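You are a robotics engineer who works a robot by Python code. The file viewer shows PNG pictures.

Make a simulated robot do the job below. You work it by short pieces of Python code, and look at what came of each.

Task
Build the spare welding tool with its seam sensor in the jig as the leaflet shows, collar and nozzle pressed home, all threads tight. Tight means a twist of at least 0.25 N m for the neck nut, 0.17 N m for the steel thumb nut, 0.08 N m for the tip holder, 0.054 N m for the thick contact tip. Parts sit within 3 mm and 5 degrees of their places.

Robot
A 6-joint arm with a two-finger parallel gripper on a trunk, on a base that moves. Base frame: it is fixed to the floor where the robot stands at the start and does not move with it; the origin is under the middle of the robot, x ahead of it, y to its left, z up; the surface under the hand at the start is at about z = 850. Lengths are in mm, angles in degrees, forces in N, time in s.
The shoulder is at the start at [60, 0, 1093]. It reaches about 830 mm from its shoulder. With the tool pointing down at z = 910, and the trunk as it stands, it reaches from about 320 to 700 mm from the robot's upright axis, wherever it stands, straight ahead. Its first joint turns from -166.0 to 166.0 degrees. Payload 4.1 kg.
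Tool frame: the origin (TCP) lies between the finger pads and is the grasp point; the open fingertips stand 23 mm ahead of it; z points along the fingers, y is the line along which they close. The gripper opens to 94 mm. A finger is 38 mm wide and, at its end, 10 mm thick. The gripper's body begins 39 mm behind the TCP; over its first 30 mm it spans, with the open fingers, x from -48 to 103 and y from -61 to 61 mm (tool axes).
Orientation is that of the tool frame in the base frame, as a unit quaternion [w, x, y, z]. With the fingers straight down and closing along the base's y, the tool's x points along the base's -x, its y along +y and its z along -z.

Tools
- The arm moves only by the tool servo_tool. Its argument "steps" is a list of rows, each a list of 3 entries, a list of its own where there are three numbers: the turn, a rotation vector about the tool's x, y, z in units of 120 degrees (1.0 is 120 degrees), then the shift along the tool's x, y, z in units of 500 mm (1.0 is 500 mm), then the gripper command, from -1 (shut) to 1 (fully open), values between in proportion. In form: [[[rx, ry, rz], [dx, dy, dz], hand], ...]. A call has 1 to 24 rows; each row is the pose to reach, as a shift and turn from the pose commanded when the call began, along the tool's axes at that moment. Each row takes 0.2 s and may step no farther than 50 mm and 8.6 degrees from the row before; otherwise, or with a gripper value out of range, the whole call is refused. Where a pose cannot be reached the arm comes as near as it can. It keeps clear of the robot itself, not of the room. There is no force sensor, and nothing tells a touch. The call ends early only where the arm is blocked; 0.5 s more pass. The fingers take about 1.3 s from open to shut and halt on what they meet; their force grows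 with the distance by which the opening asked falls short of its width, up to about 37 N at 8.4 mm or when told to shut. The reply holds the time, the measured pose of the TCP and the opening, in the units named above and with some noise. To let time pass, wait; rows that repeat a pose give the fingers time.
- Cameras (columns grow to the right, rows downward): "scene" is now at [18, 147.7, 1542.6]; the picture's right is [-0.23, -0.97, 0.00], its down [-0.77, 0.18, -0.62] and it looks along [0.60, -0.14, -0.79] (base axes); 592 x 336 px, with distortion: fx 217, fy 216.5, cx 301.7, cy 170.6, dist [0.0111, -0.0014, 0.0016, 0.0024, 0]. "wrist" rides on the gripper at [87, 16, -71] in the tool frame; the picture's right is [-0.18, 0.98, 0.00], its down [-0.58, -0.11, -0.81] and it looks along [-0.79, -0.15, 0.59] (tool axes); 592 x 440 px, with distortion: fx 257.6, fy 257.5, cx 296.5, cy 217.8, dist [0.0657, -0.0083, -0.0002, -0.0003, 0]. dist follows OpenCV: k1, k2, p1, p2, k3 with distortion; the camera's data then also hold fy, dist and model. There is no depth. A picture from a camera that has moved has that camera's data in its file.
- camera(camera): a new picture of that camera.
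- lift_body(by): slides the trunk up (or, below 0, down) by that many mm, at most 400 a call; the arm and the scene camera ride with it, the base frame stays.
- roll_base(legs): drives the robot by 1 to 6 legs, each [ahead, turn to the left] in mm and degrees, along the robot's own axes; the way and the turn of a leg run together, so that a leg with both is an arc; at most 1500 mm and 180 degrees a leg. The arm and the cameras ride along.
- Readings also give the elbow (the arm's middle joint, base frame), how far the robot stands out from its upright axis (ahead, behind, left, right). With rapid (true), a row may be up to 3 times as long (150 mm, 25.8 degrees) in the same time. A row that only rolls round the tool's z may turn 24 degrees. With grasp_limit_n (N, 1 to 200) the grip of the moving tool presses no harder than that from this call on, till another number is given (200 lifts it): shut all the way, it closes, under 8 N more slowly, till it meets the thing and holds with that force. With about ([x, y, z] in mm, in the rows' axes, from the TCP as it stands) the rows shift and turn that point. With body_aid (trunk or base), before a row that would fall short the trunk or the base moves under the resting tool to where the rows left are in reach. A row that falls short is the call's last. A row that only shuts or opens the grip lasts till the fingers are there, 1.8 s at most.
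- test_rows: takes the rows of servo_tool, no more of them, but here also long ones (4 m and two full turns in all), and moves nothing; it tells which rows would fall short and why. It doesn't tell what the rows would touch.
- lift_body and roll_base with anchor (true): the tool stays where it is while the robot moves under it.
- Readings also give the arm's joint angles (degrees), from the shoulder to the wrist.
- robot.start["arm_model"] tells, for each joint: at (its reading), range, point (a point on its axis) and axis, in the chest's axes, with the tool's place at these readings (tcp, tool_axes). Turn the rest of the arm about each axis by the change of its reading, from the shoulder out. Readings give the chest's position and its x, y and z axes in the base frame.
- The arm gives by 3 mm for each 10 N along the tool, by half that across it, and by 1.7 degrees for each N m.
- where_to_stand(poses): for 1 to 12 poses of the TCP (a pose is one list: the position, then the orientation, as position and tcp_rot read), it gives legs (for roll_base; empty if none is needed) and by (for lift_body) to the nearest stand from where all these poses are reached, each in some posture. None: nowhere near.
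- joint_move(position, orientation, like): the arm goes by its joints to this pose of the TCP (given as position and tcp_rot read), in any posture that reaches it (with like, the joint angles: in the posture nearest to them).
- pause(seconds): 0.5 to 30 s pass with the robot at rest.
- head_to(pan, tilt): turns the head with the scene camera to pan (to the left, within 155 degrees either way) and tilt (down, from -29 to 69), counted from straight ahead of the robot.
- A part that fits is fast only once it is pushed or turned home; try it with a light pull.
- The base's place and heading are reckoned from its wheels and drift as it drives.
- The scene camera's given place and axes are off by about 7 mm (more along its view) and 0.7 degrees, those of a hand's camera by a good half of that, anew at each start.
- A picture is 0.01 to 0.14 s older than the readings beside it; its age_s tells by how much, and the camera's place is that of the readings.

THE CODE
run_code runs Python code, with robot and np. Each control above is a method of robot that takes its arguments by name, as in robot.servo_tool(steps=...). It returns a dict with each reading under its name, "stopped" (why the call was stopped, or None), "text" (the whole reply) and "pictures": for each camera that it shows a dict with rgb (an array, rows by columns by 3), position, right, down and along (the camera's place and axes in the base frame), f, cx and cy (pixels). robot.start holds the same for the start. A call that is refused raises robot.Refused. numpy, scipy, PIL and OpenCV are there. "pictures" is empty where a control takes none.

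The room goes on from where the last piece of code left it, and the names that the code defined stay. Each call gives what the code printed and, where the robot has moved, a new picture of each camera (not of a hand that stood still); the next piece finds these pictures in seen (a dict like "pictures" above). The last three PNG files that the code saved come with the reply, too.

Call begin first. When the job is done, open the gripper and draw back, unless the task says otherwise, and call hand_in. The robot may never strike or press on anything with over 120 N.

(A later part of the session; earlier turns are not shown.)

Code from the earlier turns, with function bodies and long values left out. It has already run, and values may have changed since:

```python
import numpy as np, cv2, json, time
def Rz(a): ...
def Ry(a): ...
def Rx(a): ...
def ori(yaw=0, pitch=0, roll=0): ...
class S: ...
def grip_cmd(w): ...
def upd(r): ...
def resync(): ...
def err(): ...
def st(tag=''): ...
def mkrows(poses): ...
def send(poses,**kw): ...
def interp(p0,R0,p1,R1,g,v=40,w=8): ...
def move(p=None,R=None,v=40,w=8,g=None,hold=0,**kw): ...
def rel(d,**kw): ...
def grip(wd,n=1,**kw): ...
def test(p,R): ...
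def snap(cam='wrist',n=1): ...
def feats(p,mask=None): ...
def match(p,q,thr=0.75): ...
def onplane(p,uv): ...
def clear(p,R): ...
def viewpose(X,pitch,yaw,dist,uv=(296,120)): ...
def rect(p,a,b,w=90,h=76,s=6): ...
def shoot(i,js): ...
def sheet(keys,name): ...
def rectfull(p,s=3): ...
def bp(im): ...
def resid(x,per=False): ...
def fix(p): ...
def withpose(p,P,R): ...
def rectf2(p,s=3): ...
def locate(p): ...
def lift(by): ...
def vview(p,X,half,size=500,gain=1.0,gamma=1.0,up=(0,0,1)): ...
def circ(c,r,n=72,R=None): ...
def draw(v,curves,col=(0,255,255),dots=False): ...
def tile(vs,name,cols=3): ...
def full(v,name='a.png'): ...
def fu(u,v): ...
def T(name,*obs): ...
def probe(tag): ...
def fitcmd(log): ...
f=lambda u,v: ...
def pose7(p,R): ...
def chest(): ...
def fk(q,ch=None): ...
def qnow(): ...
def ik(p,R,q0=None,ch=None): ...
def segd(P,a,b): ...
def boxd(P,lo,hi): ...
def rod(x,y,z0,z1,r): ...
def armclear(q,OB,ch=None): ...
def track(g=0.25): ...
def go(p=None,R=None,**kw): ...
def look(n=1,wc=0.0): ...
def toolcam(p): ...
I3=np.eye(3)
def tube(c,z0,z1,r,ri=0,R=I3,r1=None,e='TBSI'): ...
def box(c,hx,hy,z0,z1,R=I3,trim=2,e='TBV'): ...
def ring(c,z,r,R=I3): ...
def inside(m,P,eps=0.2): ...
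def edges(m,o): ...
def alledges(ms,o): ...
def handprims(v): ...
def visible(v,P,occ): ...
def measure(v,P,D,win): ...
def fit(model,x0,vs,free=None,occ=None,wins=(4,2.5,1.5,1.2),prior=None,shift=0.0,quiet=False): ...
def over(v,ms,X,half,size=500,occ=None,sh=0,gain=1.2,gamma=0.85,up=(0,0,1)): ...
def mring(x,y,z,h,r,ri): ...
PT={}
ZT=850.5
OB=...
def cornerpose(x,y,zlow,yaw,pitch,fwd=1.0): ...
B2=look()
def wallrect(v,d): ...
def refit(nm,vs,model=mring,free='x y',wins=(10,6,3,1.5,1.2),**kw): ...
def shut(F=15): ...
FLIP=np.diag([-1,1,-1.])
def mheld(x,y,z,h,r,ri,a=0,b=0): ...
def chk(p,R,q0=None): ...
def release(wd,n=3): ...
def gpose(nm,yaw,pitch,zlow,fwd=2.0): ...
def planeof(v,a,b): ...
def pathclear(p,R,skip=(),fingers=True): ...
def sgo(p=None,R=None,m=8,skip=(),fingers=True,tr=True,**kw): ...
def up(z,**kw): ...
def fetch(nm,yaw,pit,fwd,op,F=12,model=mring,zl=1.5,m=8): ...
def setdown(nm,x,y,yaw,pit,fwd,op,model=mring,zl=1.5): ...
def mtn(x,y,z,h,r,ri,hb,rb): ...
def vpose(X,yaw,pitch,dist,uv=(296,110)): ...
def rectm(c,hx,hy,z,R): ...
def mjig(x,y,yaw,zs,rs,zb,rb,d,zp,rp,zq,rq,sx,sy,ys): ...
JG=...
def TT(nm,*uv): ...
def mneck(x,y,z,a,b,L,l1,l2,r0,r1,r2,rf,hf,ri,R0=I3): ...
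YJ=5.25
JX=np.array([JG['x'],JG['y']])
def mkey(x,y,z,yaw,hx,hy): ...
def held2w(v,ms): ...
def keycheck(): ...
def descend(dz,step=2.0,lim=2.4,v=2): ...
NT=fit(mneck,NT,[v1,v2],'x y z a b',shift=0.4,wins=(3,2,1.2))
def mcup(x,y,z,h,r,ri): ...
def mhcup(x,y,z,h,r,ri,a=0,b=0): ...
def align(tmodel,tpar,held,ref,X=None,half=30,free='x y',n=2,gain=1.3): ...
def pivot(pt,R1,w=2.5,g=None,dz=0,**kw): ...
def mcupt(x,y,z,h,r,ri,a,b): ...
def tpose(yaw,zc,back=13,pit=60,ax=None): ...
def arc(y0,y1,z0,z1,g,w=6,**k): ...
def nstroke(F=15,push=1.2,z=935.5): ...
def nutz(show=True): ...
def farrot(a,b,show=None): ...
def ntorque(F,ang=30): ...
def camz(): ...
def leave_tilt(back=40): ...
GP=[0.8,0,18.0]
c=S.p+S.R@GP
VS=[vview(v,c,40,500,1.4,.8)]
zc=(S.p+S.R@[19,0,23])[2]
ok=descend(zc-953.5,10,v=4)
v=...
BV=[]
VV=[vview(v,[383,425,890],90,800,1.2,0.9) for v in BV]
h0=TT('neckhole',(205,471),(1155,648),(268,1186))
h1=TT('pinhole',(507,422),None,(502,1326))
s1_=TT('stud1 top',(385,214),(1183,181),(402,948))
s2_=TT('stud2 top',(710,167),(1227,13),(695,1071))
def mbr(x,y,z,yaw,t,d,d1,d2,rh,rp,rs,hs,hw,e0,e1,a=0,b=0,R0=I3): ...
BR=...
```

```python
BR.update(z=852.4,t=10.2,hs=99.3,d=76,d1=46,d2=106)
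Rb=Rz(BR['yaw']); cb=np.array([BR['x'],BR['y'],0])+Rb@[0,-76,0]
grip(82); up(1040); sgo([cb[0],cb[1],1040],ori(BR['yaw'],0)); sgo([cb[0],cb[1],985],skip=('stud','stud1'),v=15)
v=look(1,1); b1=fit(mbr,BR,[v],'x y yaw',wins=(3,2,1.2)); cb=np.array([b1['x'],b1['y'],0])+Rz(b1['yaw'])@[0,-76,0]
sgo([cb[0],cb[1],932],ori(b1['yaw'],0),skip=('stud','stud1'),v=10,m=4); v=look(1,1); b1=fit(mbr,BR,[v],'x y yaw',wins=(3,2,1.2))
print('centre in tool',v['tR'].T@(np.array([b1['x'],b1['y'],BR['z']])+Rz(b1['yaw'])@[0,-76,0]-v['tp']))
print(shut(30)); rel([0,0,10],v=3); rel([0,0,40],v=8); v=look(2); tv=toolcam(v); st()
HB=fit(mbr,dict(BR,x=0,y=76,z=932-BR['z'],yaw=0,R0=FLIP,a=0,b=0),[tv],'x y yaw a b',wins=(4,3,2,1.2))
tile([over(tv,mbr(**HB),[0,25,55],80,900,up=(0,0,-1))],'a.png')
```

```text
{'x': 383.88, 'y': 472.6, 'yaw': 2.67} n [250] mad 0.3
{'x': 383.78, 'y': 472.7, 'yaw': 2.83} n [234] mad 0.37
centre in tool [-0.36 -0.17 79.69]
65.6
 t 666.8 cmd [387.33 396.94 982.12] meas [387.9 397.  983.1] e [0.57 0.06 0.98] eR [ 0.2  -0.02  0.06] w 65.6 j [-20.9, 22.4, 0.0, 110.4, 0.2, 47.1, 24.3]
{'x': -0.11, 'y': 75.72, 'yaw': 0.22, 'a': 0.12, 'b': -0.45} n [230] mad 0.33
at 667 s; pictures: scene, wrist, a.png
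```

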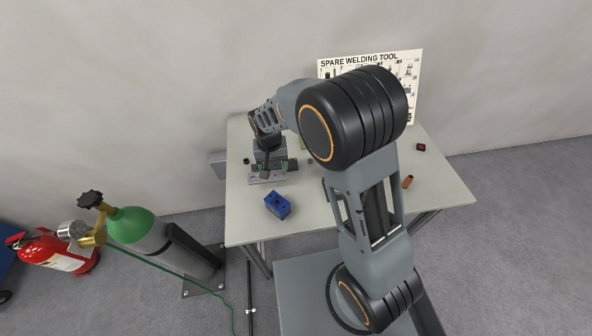

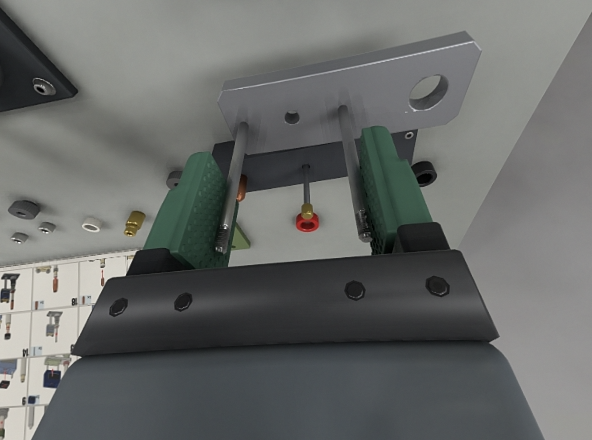

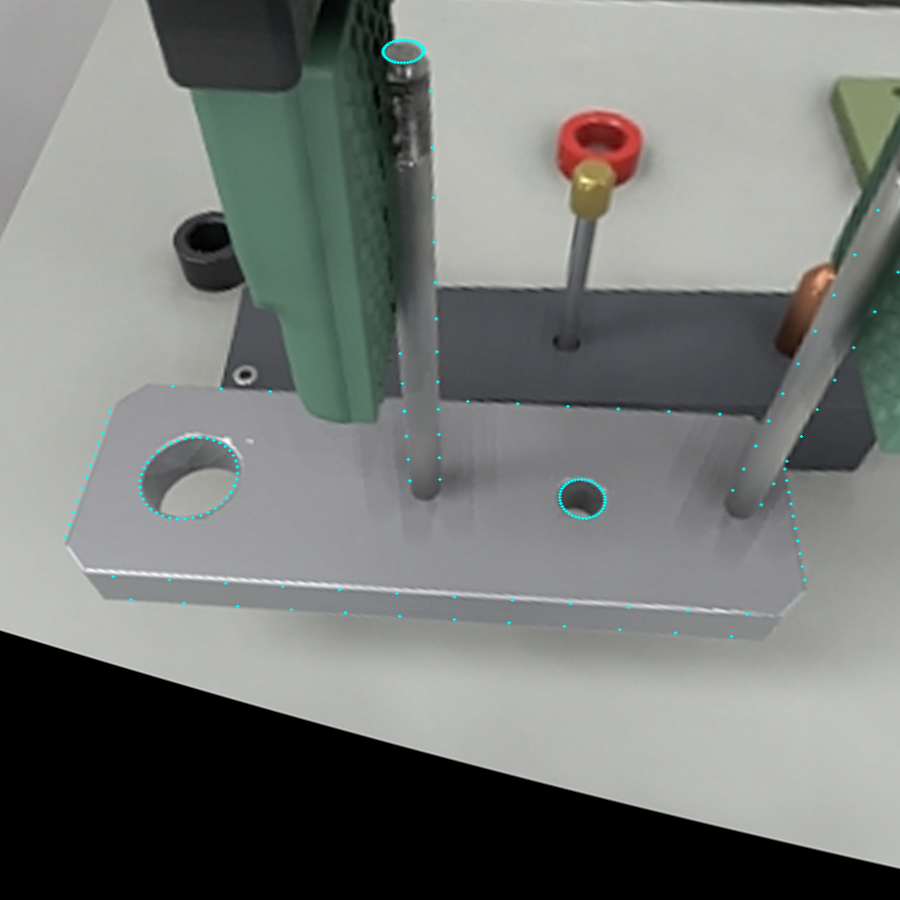

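```python
del OB['stud'],OB['stud1']
Rt=ori(YJ-HB['yaw'],0); ref=np.array([HB['x'],HB['y'],HB['z']])
up(1200); p=np.array([NT['x'],NT['y'],0])-Rt@ref; sgo([p[0],p[1],1200],Rt); go([p[0],p[1],NT['z']+HB['z']+18],v=8); VS=[]
d,_=align(mneck,NT,mbr(**HB),ref,half=45)
rel([d[0],d[1],-13],v=4); d,_=align(mneck,NT,mbr(**HB),ref,half=45)
tile(VS,'a.png')
```

```text
{'x': 346.98, 'y': 178.19} n [50] mad 0.15
to go [  0.64   0.06 -18.01]
{'x': 346.56, 'y': 178.54} n [36] mad 0.11
to go [-0.42 -0.51 -4.64]
at 672 s; pictures: scene, wrist, a.png
```

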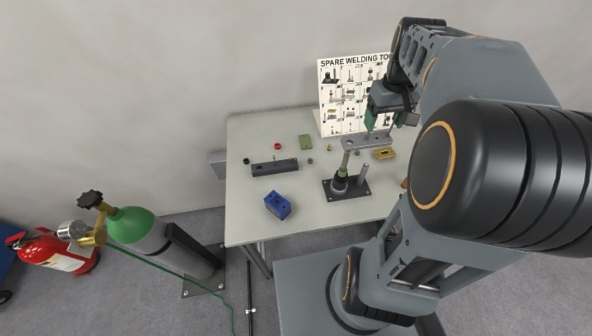

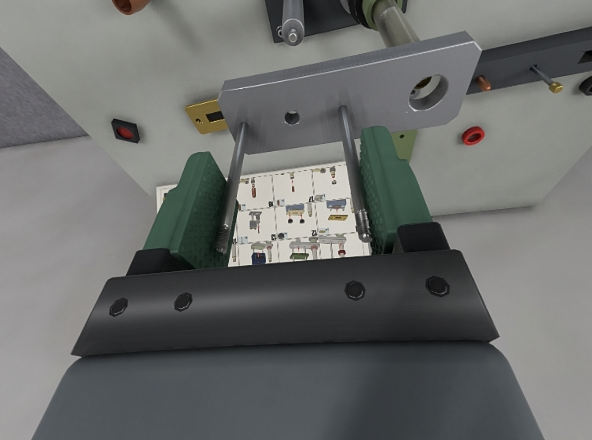

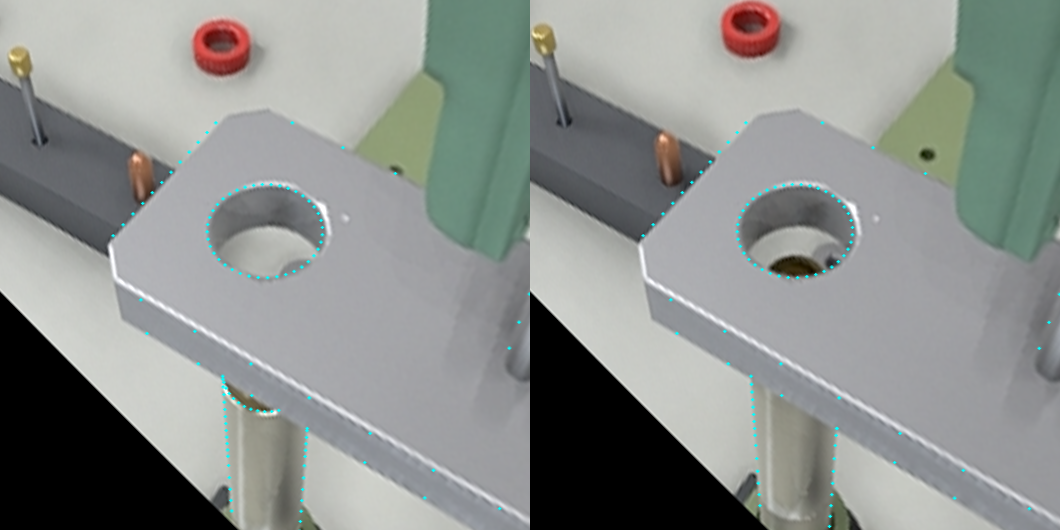

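```python
VS=[]
descend(20,5,v=2.5); d,_=align(mneck,NT,mbr(**HB),ref,half=25)
if np.abs(d[:2]).max()>0.5: rel([d[0],d[1],0]); d,_=align(mneck,NT,mbr(**HB),ref,half=25)
ok=descend(18,2); d,_=align(mneck,NT,mbr(**HB),ref,half=35)
tile(VS,'a.png')
```

```text
1165.0:(-0.1 -0.1 -1.3) 1160.0:(1.6 -0.0 0.5) 1155.0:(0.7 -0.5 -0.4) 1150.0:(0.8 -0.4 -0.9)
{'x': 346.84, 'y': 178.52} n [166] mad 0.26
to go [-0.53 -0.15 15.7 ]
{'x': 347.19, 'y': 178.61} n [165] mad 0.26
to go [-0.11 -0.05 15.7 ]
1148.0:(1.4 0.4 -1.0) 1146.0:(0.5 0.8 -0.1) 1144.0:(0.5 0.7 1.7) 1142.0:(1.8 0.4 3.5) HELD UP
{'x': 347.51, 'y': 179.03} n [169] mad 0.35
to go [-0.33 -0.42 18.36]
at 677 s; pictures: scene, wrist, a.png
```

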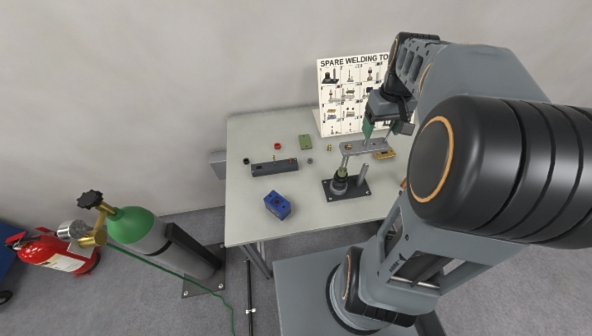

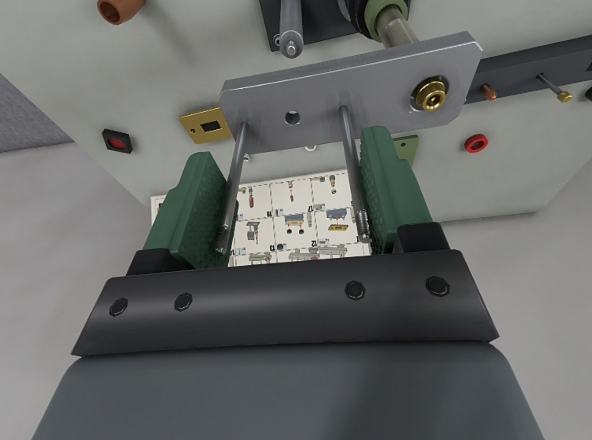

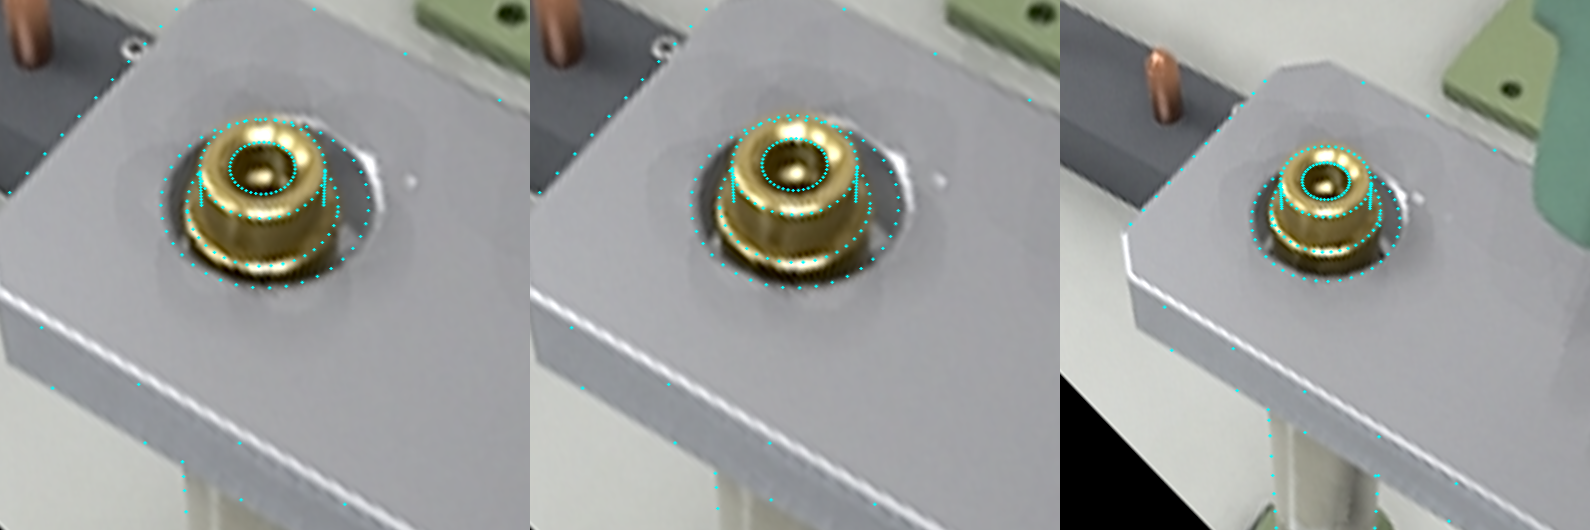

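```python
VS=[]
move([S.p[0],S.p[1],1149.5],v=3); rel([-0.8,-0.7,0]); d,_=align(mneck,NT,mbr(**HB),ref,half=25)
ok=descend(10,2,2.2); d,_=align(mneck,NT,mbr(**HB),ref,half=25)
tile(VS,'a.png')
```

```text
{'x': 347.83, 'y': 178.47} n [163] mad 0.29
to go [ 1.19 -0.14 14.82]
1147.5:(0.7 0.4 -0.6) 1145.5:(0.7 0.3 0.9) 1143.5:(0.6 -0.1 1.6) 1141.5:(0.5 -0.4 3.3) HELD UP
{'x': 347.27, 'y': 178.24} n [170] mad 0.28
to go [ 0.8  -0.37 18.06]
at 680 s; pictures: scene, wrist, a.png
```

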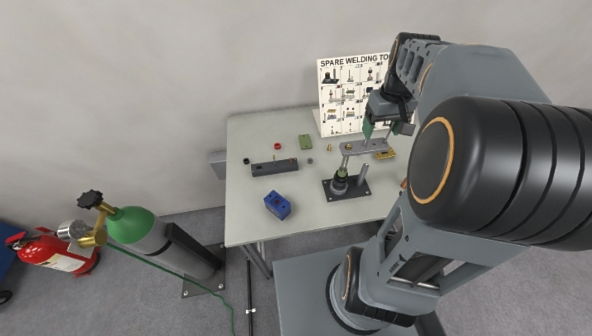

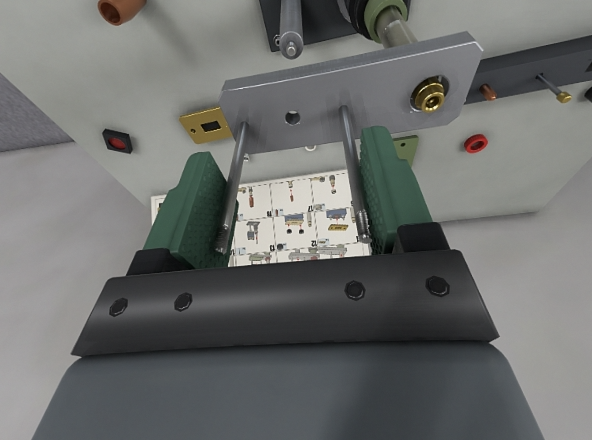

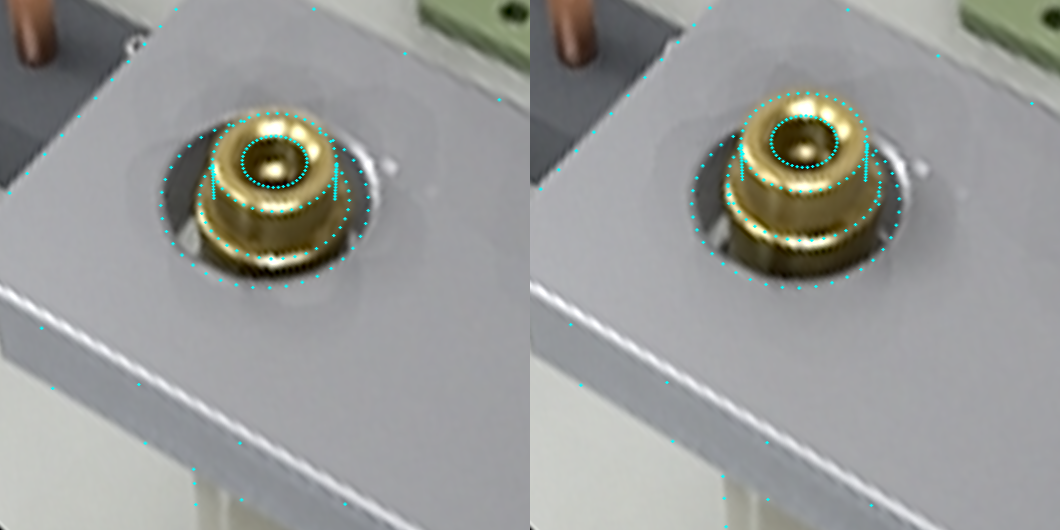

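```python
move([S.p[0],S.p[1],1150],v=3); v=look(3); tv=toolcam(v)
nk_t=lambda v,ms:[dict(m,c=v['tR'].T@(m['c']-v['tp']),R=v['tR'].T@m['R']) for m in ms]
oc=nk_t(v,mneck(**NT))
H2=fit(mbr,HB,[tv],'x y yaw a b',wins=(2,1.2,1.2),occ=oc)
H3=fit(mbr,HB,[tv],'x y z yaw a b t hs',wins=(2,1.2,1.2),occ=oc)
tile([vview(tv,[0,76,72],32,800,1.2,.9,up=(0,0,-1)),vview(tv,[0,-10,72],32,800,1.2,.9,up=(0,0,-1))],'a.png')
tile([vview(BV[2],[385,370,856],25,800,1.2,.9),vview(B2,[385,375,856],35,800,1.2,.9)],'b.png')
```

```text
{'x': -0.84, 'y': 76.28, 'yaw': -0.06, 'a': -0.21, 'b': -0.18} n [230] mad 0.2
{'x': -1.03, 'y': 76.36, 'z': 81.86, 'yaw': -0.02, 'a': -0.23, 'b': -0.05, 't': 12.08, 'hs': 101.3} n [236] mad 0.18
at 681 s; pictures: scene, wrist, a.png, b.png
```

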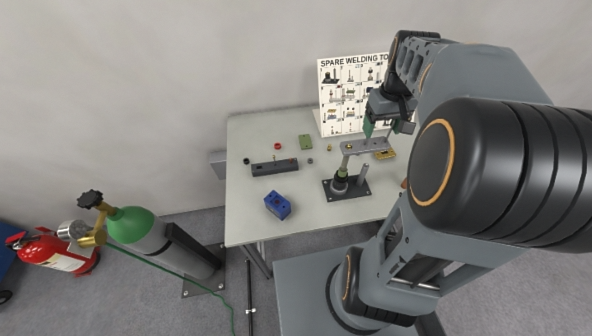

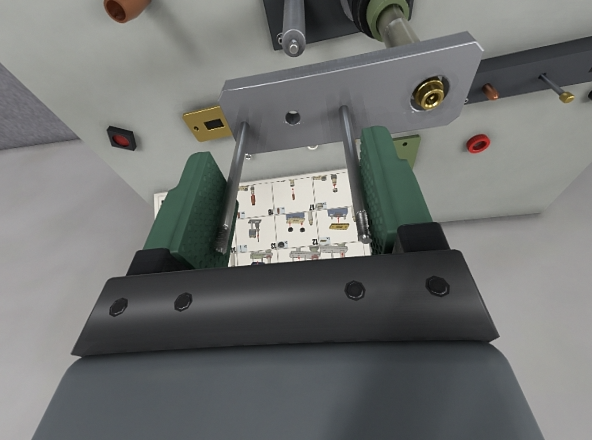

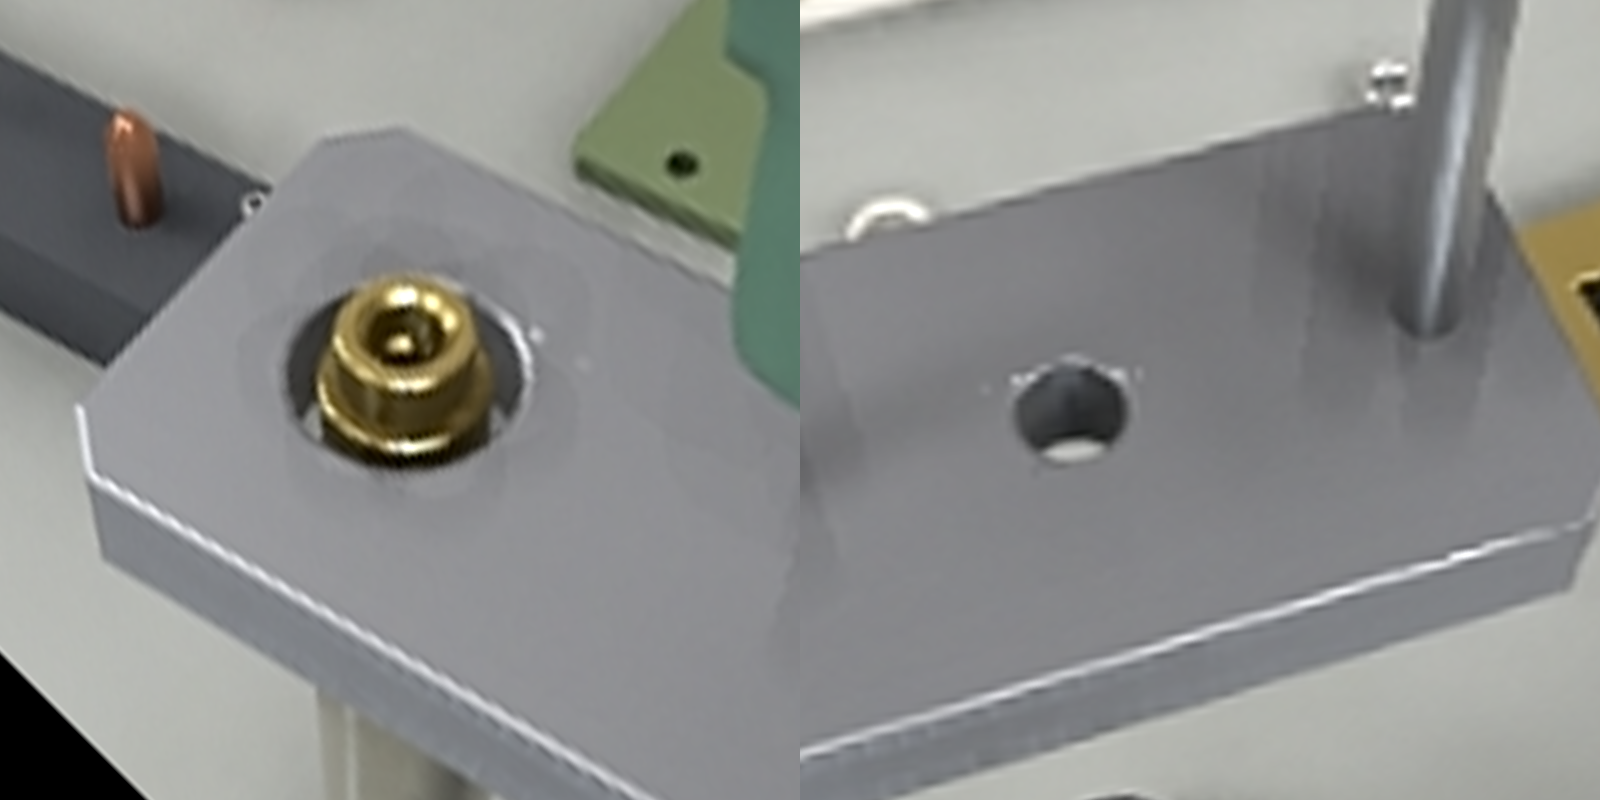

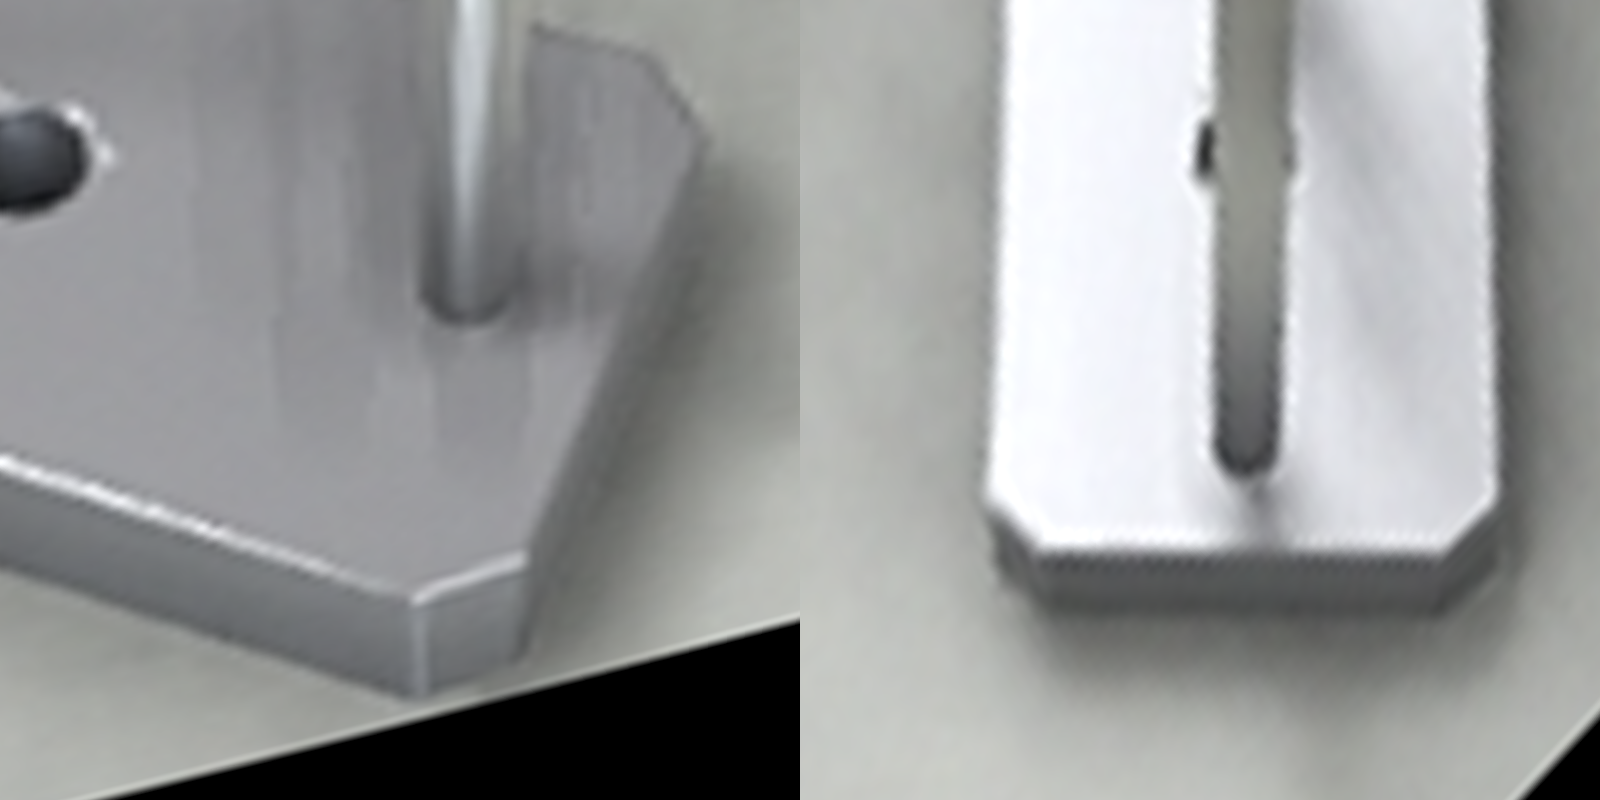

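```python
HB=H3; BR.update(z=ZT,t=12.05,hs=101.2); ref=np.array([HB['x'],HB['y'],HB['z']]); VS=[]
def servo(tmodel,tpar,held,ref,tol=0.3,n=5,bias=(0,0),half=25,gain=0.8,**k):
    for i in range(n):
        d,t=align(tmodel,tpar,held,ref,half=half,**k); e=d[:2]+np.array(bias)
        if np.abs(e).max()<tol or i==n-1: break
        rel([e[0]*gain,e[1]*gain,0])
    return d,t
d,t=servo(mneck,NT,mbr(**HB),ref)
ok=descend(10,2,2.2); d,_=align(mneck,NT,mbr(**HB),ref,half=25)
tile(VS[-3:],'a.png')
```

```text
{'x': 346.93, 'y': 179.38} n [164] mad 0.27
to go [ 0.12 -0.17 17.15]
1148.0:(0.9 -0.7 0.1) 1146.0:(-0.6 0.4 -0.1) 1144.0:(0.6 -0.5 -0.6) 1142.0:(-0.0 -0.5 -1.4) 1140.0:(-0.2 -0.4 -2.3)
{'x': 346.18, 'y': 177.42} n [175] mad 0.24
to go [-0.87 -0.81 28.89]
at 684 s; pictures: scene, wrist, a.png
```

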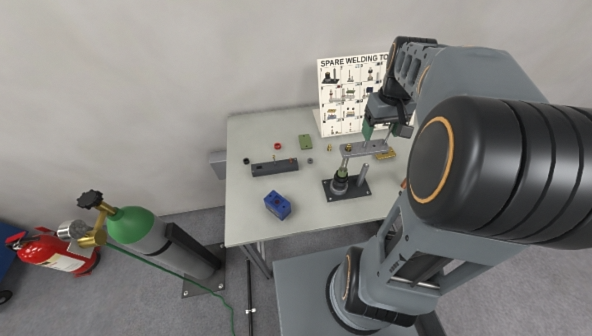

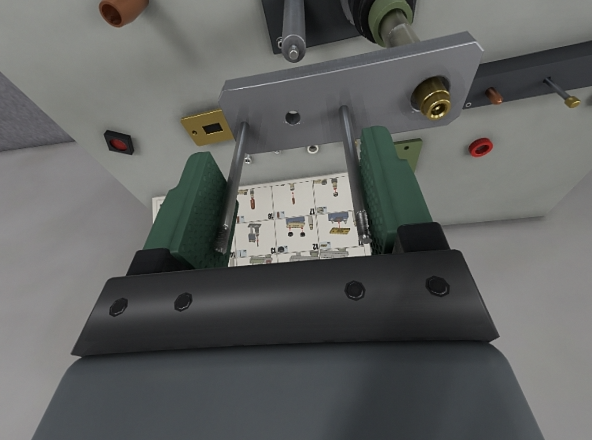

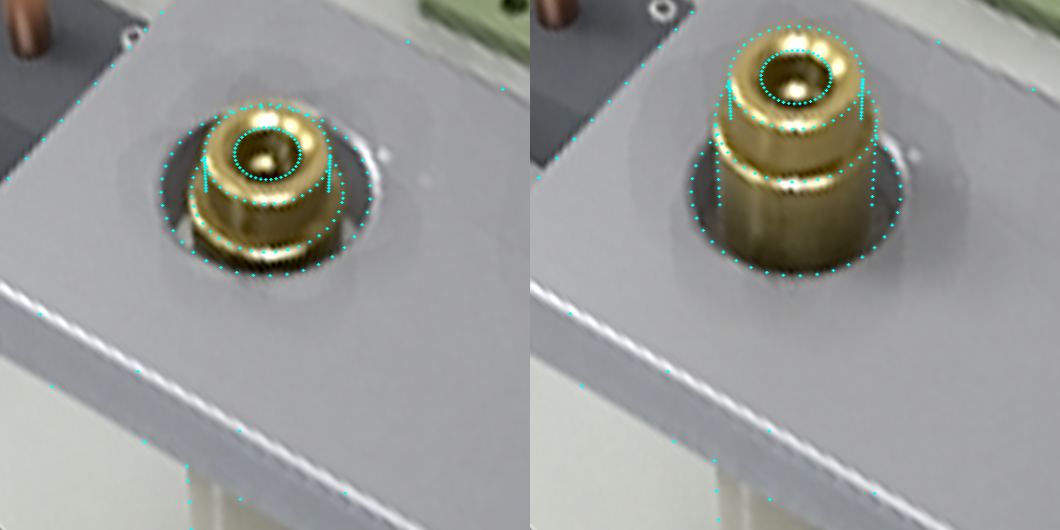

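```python
VS=[]
ok=descend(14,7,2.4,v=3)
def mpost(x,y,z): return [tube([x,y,z],-113,0,9.85,e='TS'),tube([x,y,z],0,8,4,e='S'),ring([x,y,z],9.3,3.2)]
PC=JX+Rz(YJ)[:2,:2]@[0,-76]; PO=dict(x=PC[0],y=PC[1],z=JG['zp'])
Rh=Rx(HB['a'])@Ry(HB['b'])@FLIP@Rz(HB['yaw']); ref2=ref+Rh@[0,-76,0]
for i in range(2):
    v=look(2); hw=held2w(v,mbr(**HB)); t1=fit(mneck,NT,[v],'x y',occ=hw,wins=(3,2,1.2)); t2=fit(mpost,PO,[v],'x y',occ=hw,wins=(3,2,1.2))
    a1=v['tp']+v['tR']@ref; a2=v['tp']+v['tR']@ref2
    print('neck',np.array([t1['x'],t1['y']])-a1[:2],'post',np.array([t2['x'],t2['y']])-a2[:2],a2[2]-PO['z'])
    VS.append(over(v,mpost(**t2)+hw,[*PC,985],40,530))
    if i==0: descend(6,6)
tile(VS,'a.png')
```

```text
1133.0:(0.9 -1.0 -0.5) 1126.0:(2.0 -0.4 -0.3)
{'x': 348.49, 'y': 178.82} n [216] mad 0.23
{'x': 355.15, 'y': 102.84} n [122] mad 0.23
neck [0.31 0.25] post [ 0.25 -0.02] 68.57669696502569
1120.0:(0.2 -1.1 -1.0)
{'x': 347.08, 'y': 177.85} n [220] mad 0.2
{'x': 353.87, 'y': 102.17} n [96] mad 0.18
neck [0.89 0.03] post [0.89 0.05] 62.01274568275733
at 687 s; pictures: scene, wrist, a.png
```

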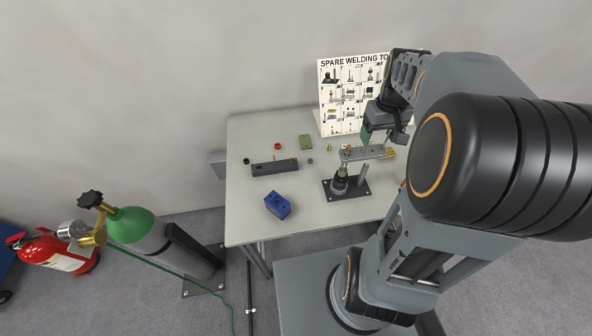

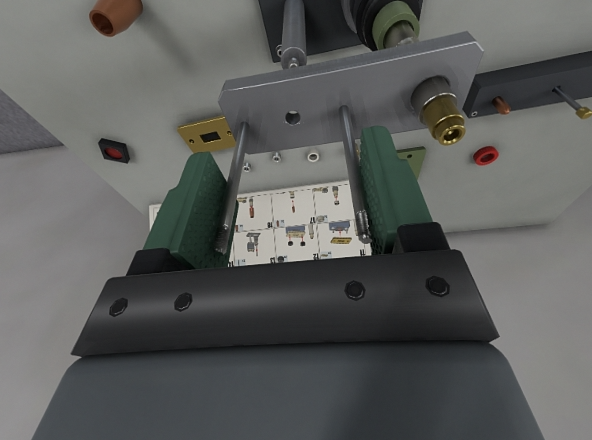

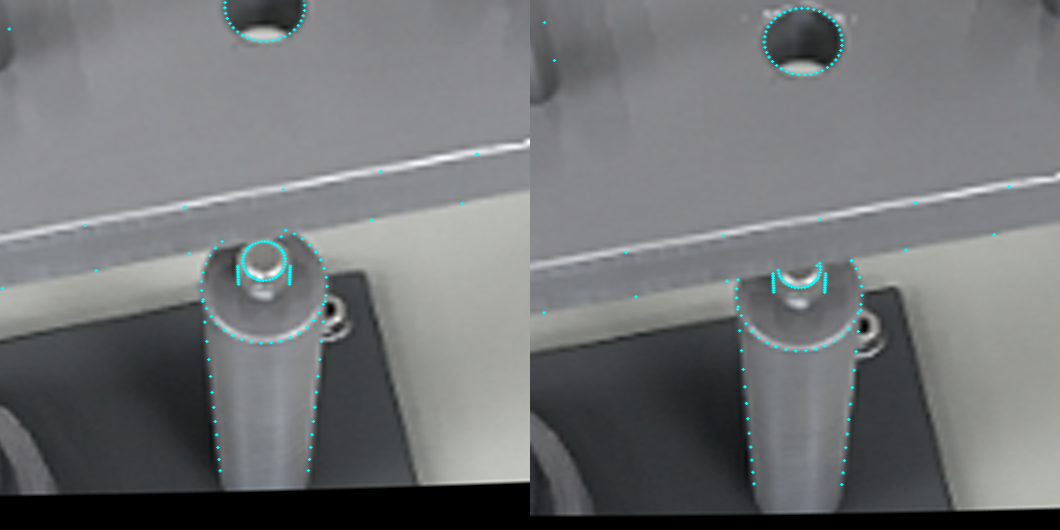

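```python
rel([0.4,0,-2]); ok=descend(S.p[2]-(984.6+81.9+2),8,2.4,v=4)
if ok: ok=descend(13.5,1.5,2.3)
v=look(); a2=v['tp']+v['tR']@ref2; print('underside',a2[2]); tv=toolcam(v); fit(mbr,HB,[tv],'x y z yaw a b',wins=(2,1.2,1.2),occ=nk_t(v,mneck(**NT)))
tile([vview(v,[*PC,985],25,600,1.3,.9),vview(v,[350,140,985],80,600,1.3,.9)],'a.png')
```

```text
1110.0:(1.7 -0.1 -0.5) 1102.0:(-0.2 0.5 -1.6) 1094.0:(-0.8 -0.9 -1.9) 1086.0:(0.9 -0.3 -1.1) 1078.0:(0.5 0.4 -0.5) 1070.0:(0.6 -0.1 -0.5) 1068.5:(2.0 0.2 -0.7)
1067.0:(0.2 0.6 -1.8) 1065.5:(1.3 0.6 -0.9) 1064.0:(0.3 -0.6 -1.8) 1062.5:(1.2 -0.1 -1.3) 1061.0:(0.3 0.3 -1.6) 1059.5:(1.1 1.2 -0.5) 1058.0:(0.9 0.1 -0.8) 1056.5:(0.9 0.2 0.5) 1055.0:(0.9 0.2 2.0)
underside 975.0297528215226
{'x': -0.82, 'y': 76.36, 'z': 81.82, 'yaw': 0.1, 'a': -0.25, 'b': -0.01} n [217] mad 0.21
at 697 s; pictures: scene, wrist, a.png
```

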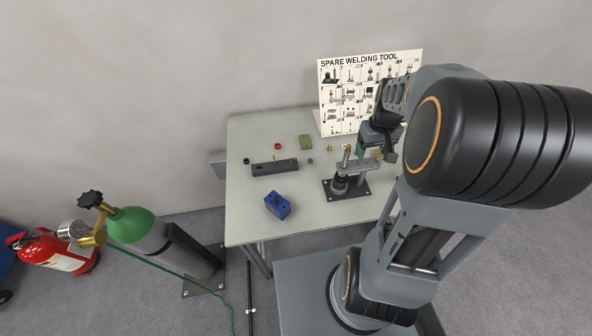

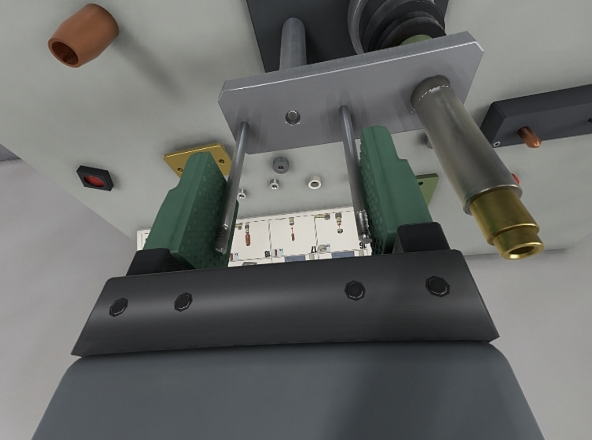

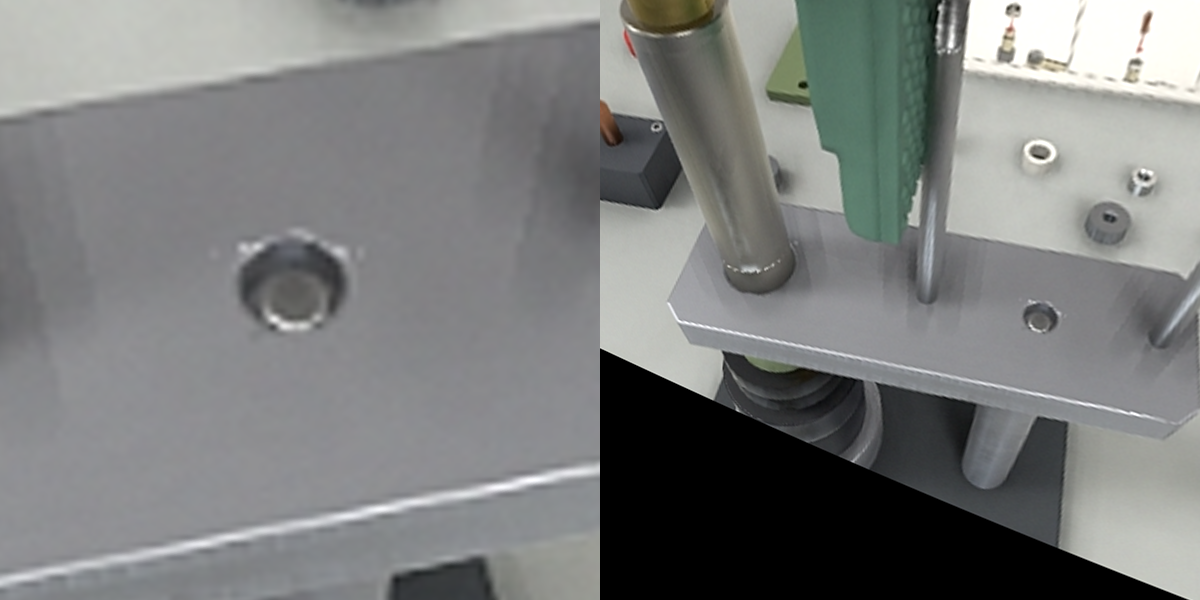

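```python
rel([0,0,2],v=2); release(78); rel([0,0,55],v=10); go(); grip(94); v1=look(2,1)
BJ=fit(mbr,dict(BR,x=NT['x'],y=NT['y'],z=975.3,yaw=YJ),[v1],'x y yaw',occ=mneck(**NT),wins=(3,2,1.2))
S1=JX+Rz(YJ)[:2,:2]@[0,-46]; S2=JX+Rz(YJ)[:2,:2]@[0,-106]
OB['st1']=rod(*S1,987,1074,3); OB['st2']=rod(*S2,987,1074,3)
OB['br']=np.array([np.r_[JX+Rz(YJ)[:2,:2]@[dx,-s],981,6] for s in range(-14,112,6) for dx in (-16,-8,0,8,16)])
up(1160); sgo([450,300,1160]); sgo([565,385,1000],ori(-15,0)); VS=[]
PT['red'].update(h=11.5)
fetch('red',-15,0,0,44,F=20,zl=2)
v=look(2); tv=toolcam(v); x=PT['red']
HP=fit(mheld,dict(x=0,y=0,z=25,h=x['h'],r=x['r'],ri=x['ri']),[tv],'x y h')
VS.append(over(tv,mheld(**HP),[0,0,22],30,400,up=(0,0,-1)))
tile(VS,'b.png'); VS=[]
sgo([560,370,1160]); sgo([NT['x'],NT['y'],1160],ori(-80,0))
sgo([NT['x'],NT['y'],NT['z']+HP['z']+4],skip=('neck','st1'),v=10)
ref=[HP['x'],HP['y'],HP['z']]; d,_=align(mneck,NT,mheld(**HP),ref,half=30)
tile(VS,'a.png')
```

```text
{'x': 346.4, 'y': 178.9, 'yaw': 5.45} n [233] mad 0.32
{'x': 574.9, 'y': 389.56} n [137] mad 0.3
{'x': 573.3, 'y': 391.23} n [130] mad 0.3
width 28.4
width 28.4
{'x': -0.64, 'y': 0.29, 'h': 10.97} n [105] mad 0.3
{'x': 346.92, 'y': 178.72} n [104] mad 0.3
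to go [-0.08  0.29 -3.24]
at 719 s; pictures: scene, wrist, b.png, a.png
```

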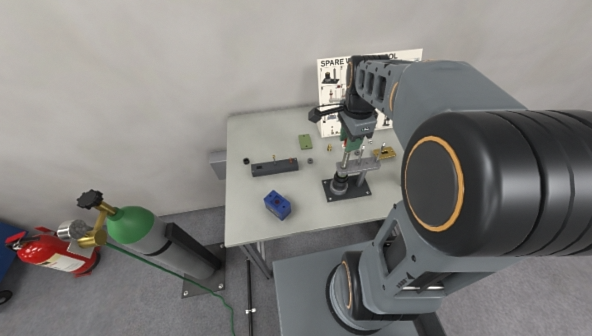

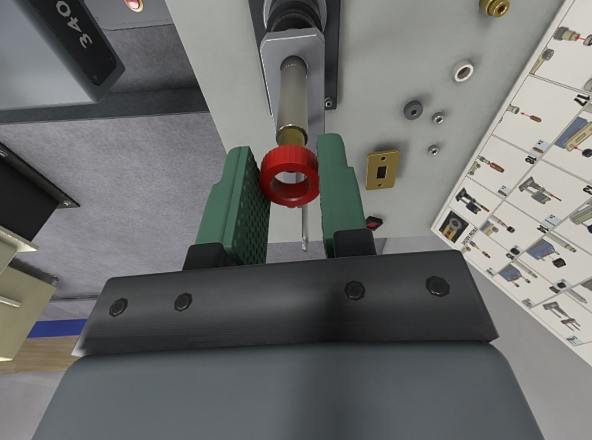

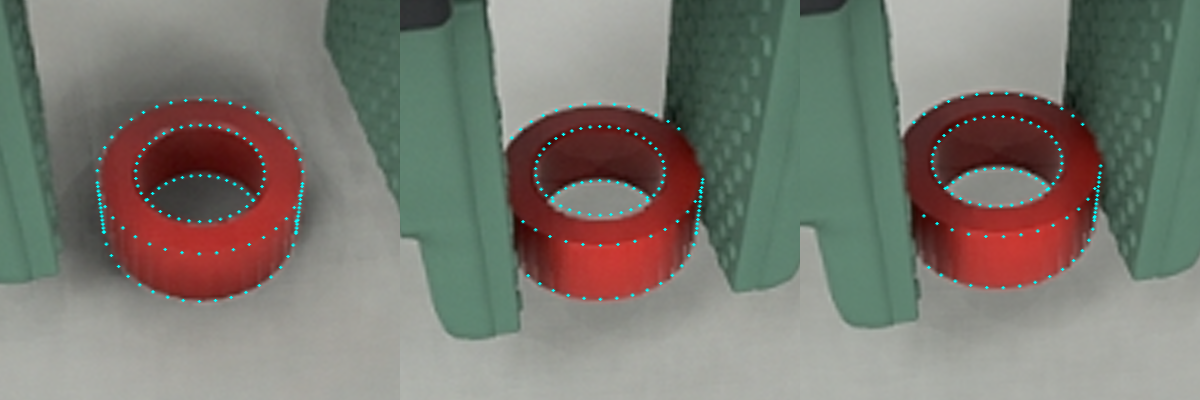

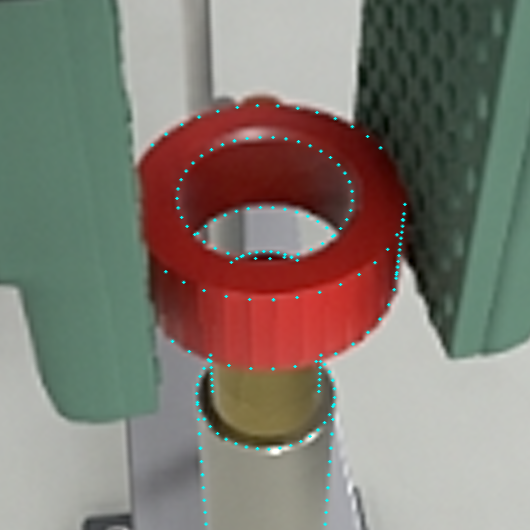

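```python
VS=[]
descend(19,6.5,v=3); d,t=servo(mneck,NT,mheld(**HP),ref,tol=0.35,n=4)
ok=descend(20,2,2.3); d,_=align(mneck,NT,mheld(**HP),ref,half=30)
tile(VS[-3:],'a.png')
```

```text
1107.7:(-0.6 0.2 1.2) 1101.2:(1.1 0.7 1.6) 1095.2:(0.0 1.7 -1.0)
{'x': 347.27, 'y': 179.42} n [184] mad 0.2
to go [ 0.21 -0.16 15.55]
1093.2:(-0.6 0.7 0.4) 1091.2:(-1.3 1.3 0.6) 1089.2:(0.0 0.7 0.4) 1087.2:(-0.1 0.6 2.0) 1085.2:(0.6 0.1 0.1) 1083.2:(0.3 0.5 0.7) 1081.2:(1.0 1.2 0.1) 1079.2:(-0.7 1.5 -0.1) 1077.2:(0.1 1.1 0.8) 1075.2:(-0.8 0.4 -0.1)
{'x': 346.7, 'y': 178.34} n [215] mad 0.24
to go [-0.25 -0.28 34.3 ]
at 727 s; pictures: scene, wrist, a.png
```

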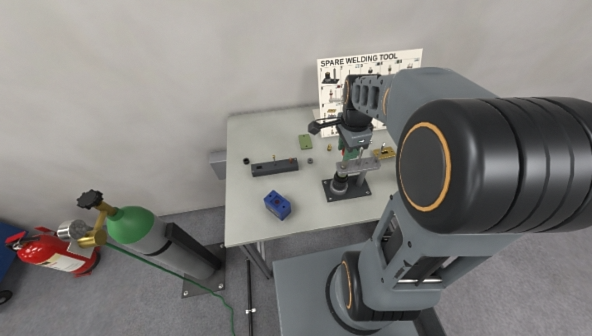

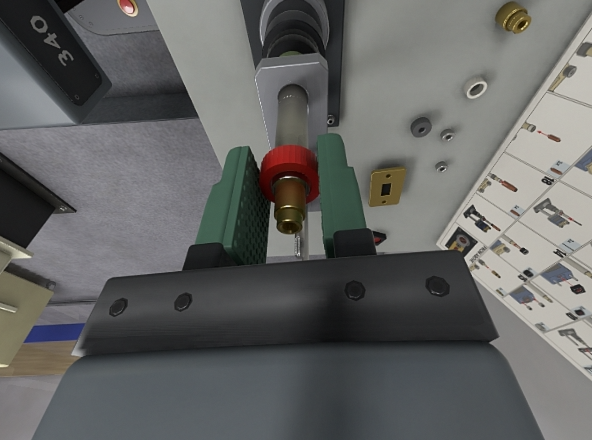

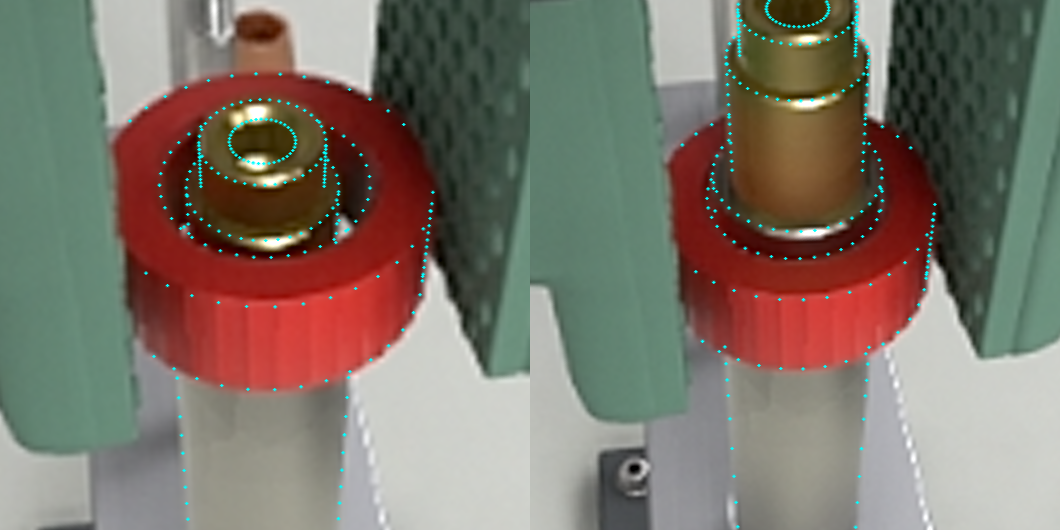

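```python
descend(4,4); GP=[-0.5,0,18.5]
send([(S.p,S.R,-1.0)]*4,grasp_limit_n=4); pivot(GP,ori(-80,62)); pivot(GP,ori(-80,60)); send([(S.p,S.R,-1.0)]*2,grasp_limit_n=10); st()
v=look(); c=S.p+S.R@GP; VS=[vview(v,c,40,500,1.4,.8)]
zc=(S.p+S.R@[19,0,23])[2]; print(zc)
ok=descend(zc-990,10,v=4); v=look(); VS.append(vview(v,[*JX,995],40,500,1.4,.8))
if ok:
    release(42); v=look(); VS.append(vview(v,[*JX,995],40,500,1.4,.8))
tile(VS,'a.png')
```

```text
1071.2:(0.5 0.4 0.4)
 t 734.7 cmd [ 344.21  194.03 1061.5 ] meas [ 344.4  194.7 1061.3] e [ 0.19  0.67 -0.2 ] eR [0.12 0.23 0.27] w 28.8 j [-18.7, 11.0, 0.0, 129.1, -59.5, 76.0, 140.1]
1033.5459514258744
1051.5:(-0.1 -0.2 -1.0) 1041.5:(-0.4 1.4 -0.0) 1031.5:(0.5 1.7 1.1) 1021.5:(-1.3 1.9 -0.0) 1018.0:(-0.0 1.0 0.4)
at 741 s; pictures: scene, wrist, a.png
```

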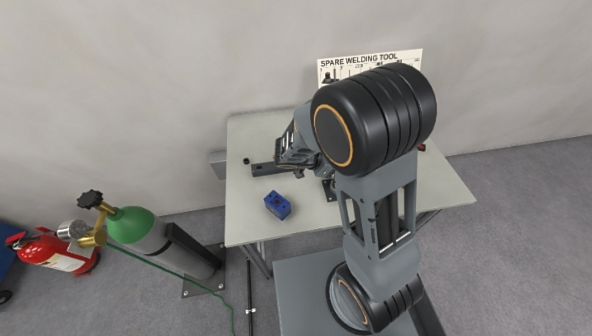

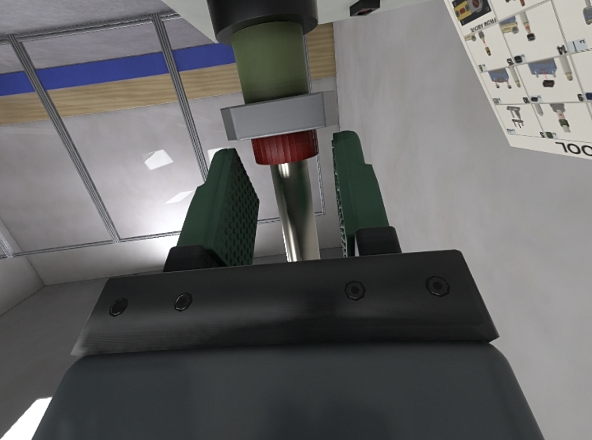

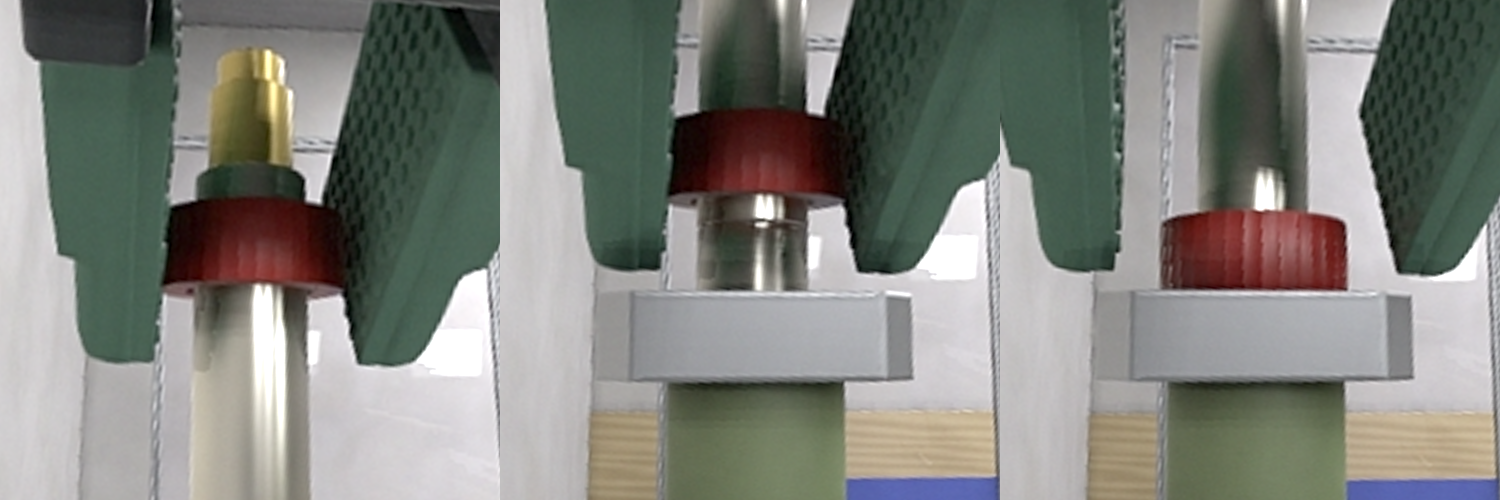

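```python
AX=np.array([347.0,178.8])
move(*tpose(-85,1006,back=9.5),v=4); grip(23); 
def collar(tag=''):
    v=look(2); 
    def m(x,y,zt,zb,dz): return [tube([x,y,dz],zb,zt,14.9,e='TBS'),box([*(np.array([x,y])+Rz(YJ)[:2,:2]@[0,-48]),dz],22,68,975.3,987.3,Rz(YJ),trim=6,e='TB'),tube([x,y,0],1003,1060,8.9,e='S')]
    r=fit(m,dict(x=AX[0],y=AX[1],zt=S.ct,zb=S.ct-12,dz=0),[v],'x y zt dz',prior=dict(x=(AX[0],.7),y=(AX[1],.5),dz=(0,.6)),wins=(3,2,1.2),quiet=True)
    zc=(v['tp']+v['tR']@[19,0,23])[2]; print(tag,'collar top %.2f dz %.1f corner %.1f cmd corner %.1f'%(r['zt'],r['dz'],zc,(S.p+S.R@[19,0,23])[2]),err()[0]); S.ct=r['zt']
    VS.append(vview(v,[*JX,994],25,530,1.5,.75)); return r
S.ct=1000.3; VS=[]; collar()
move(*tpose(-85,1001.5,back=9.5),v=2); collar()
tile(VS,'a.png')
```

```text
collar top 1001.43 dz -0.6 corner 1005.1 cmd corner 1006.0 [ 1.13  1.34 -0.45]
 collar top 1001.21 dz -0.5 corner 1000.6 cmd corner 1001.5 [ 0.23  1.84 -0.95]
at 745 s; pictures: scene, wrist, a.png
```

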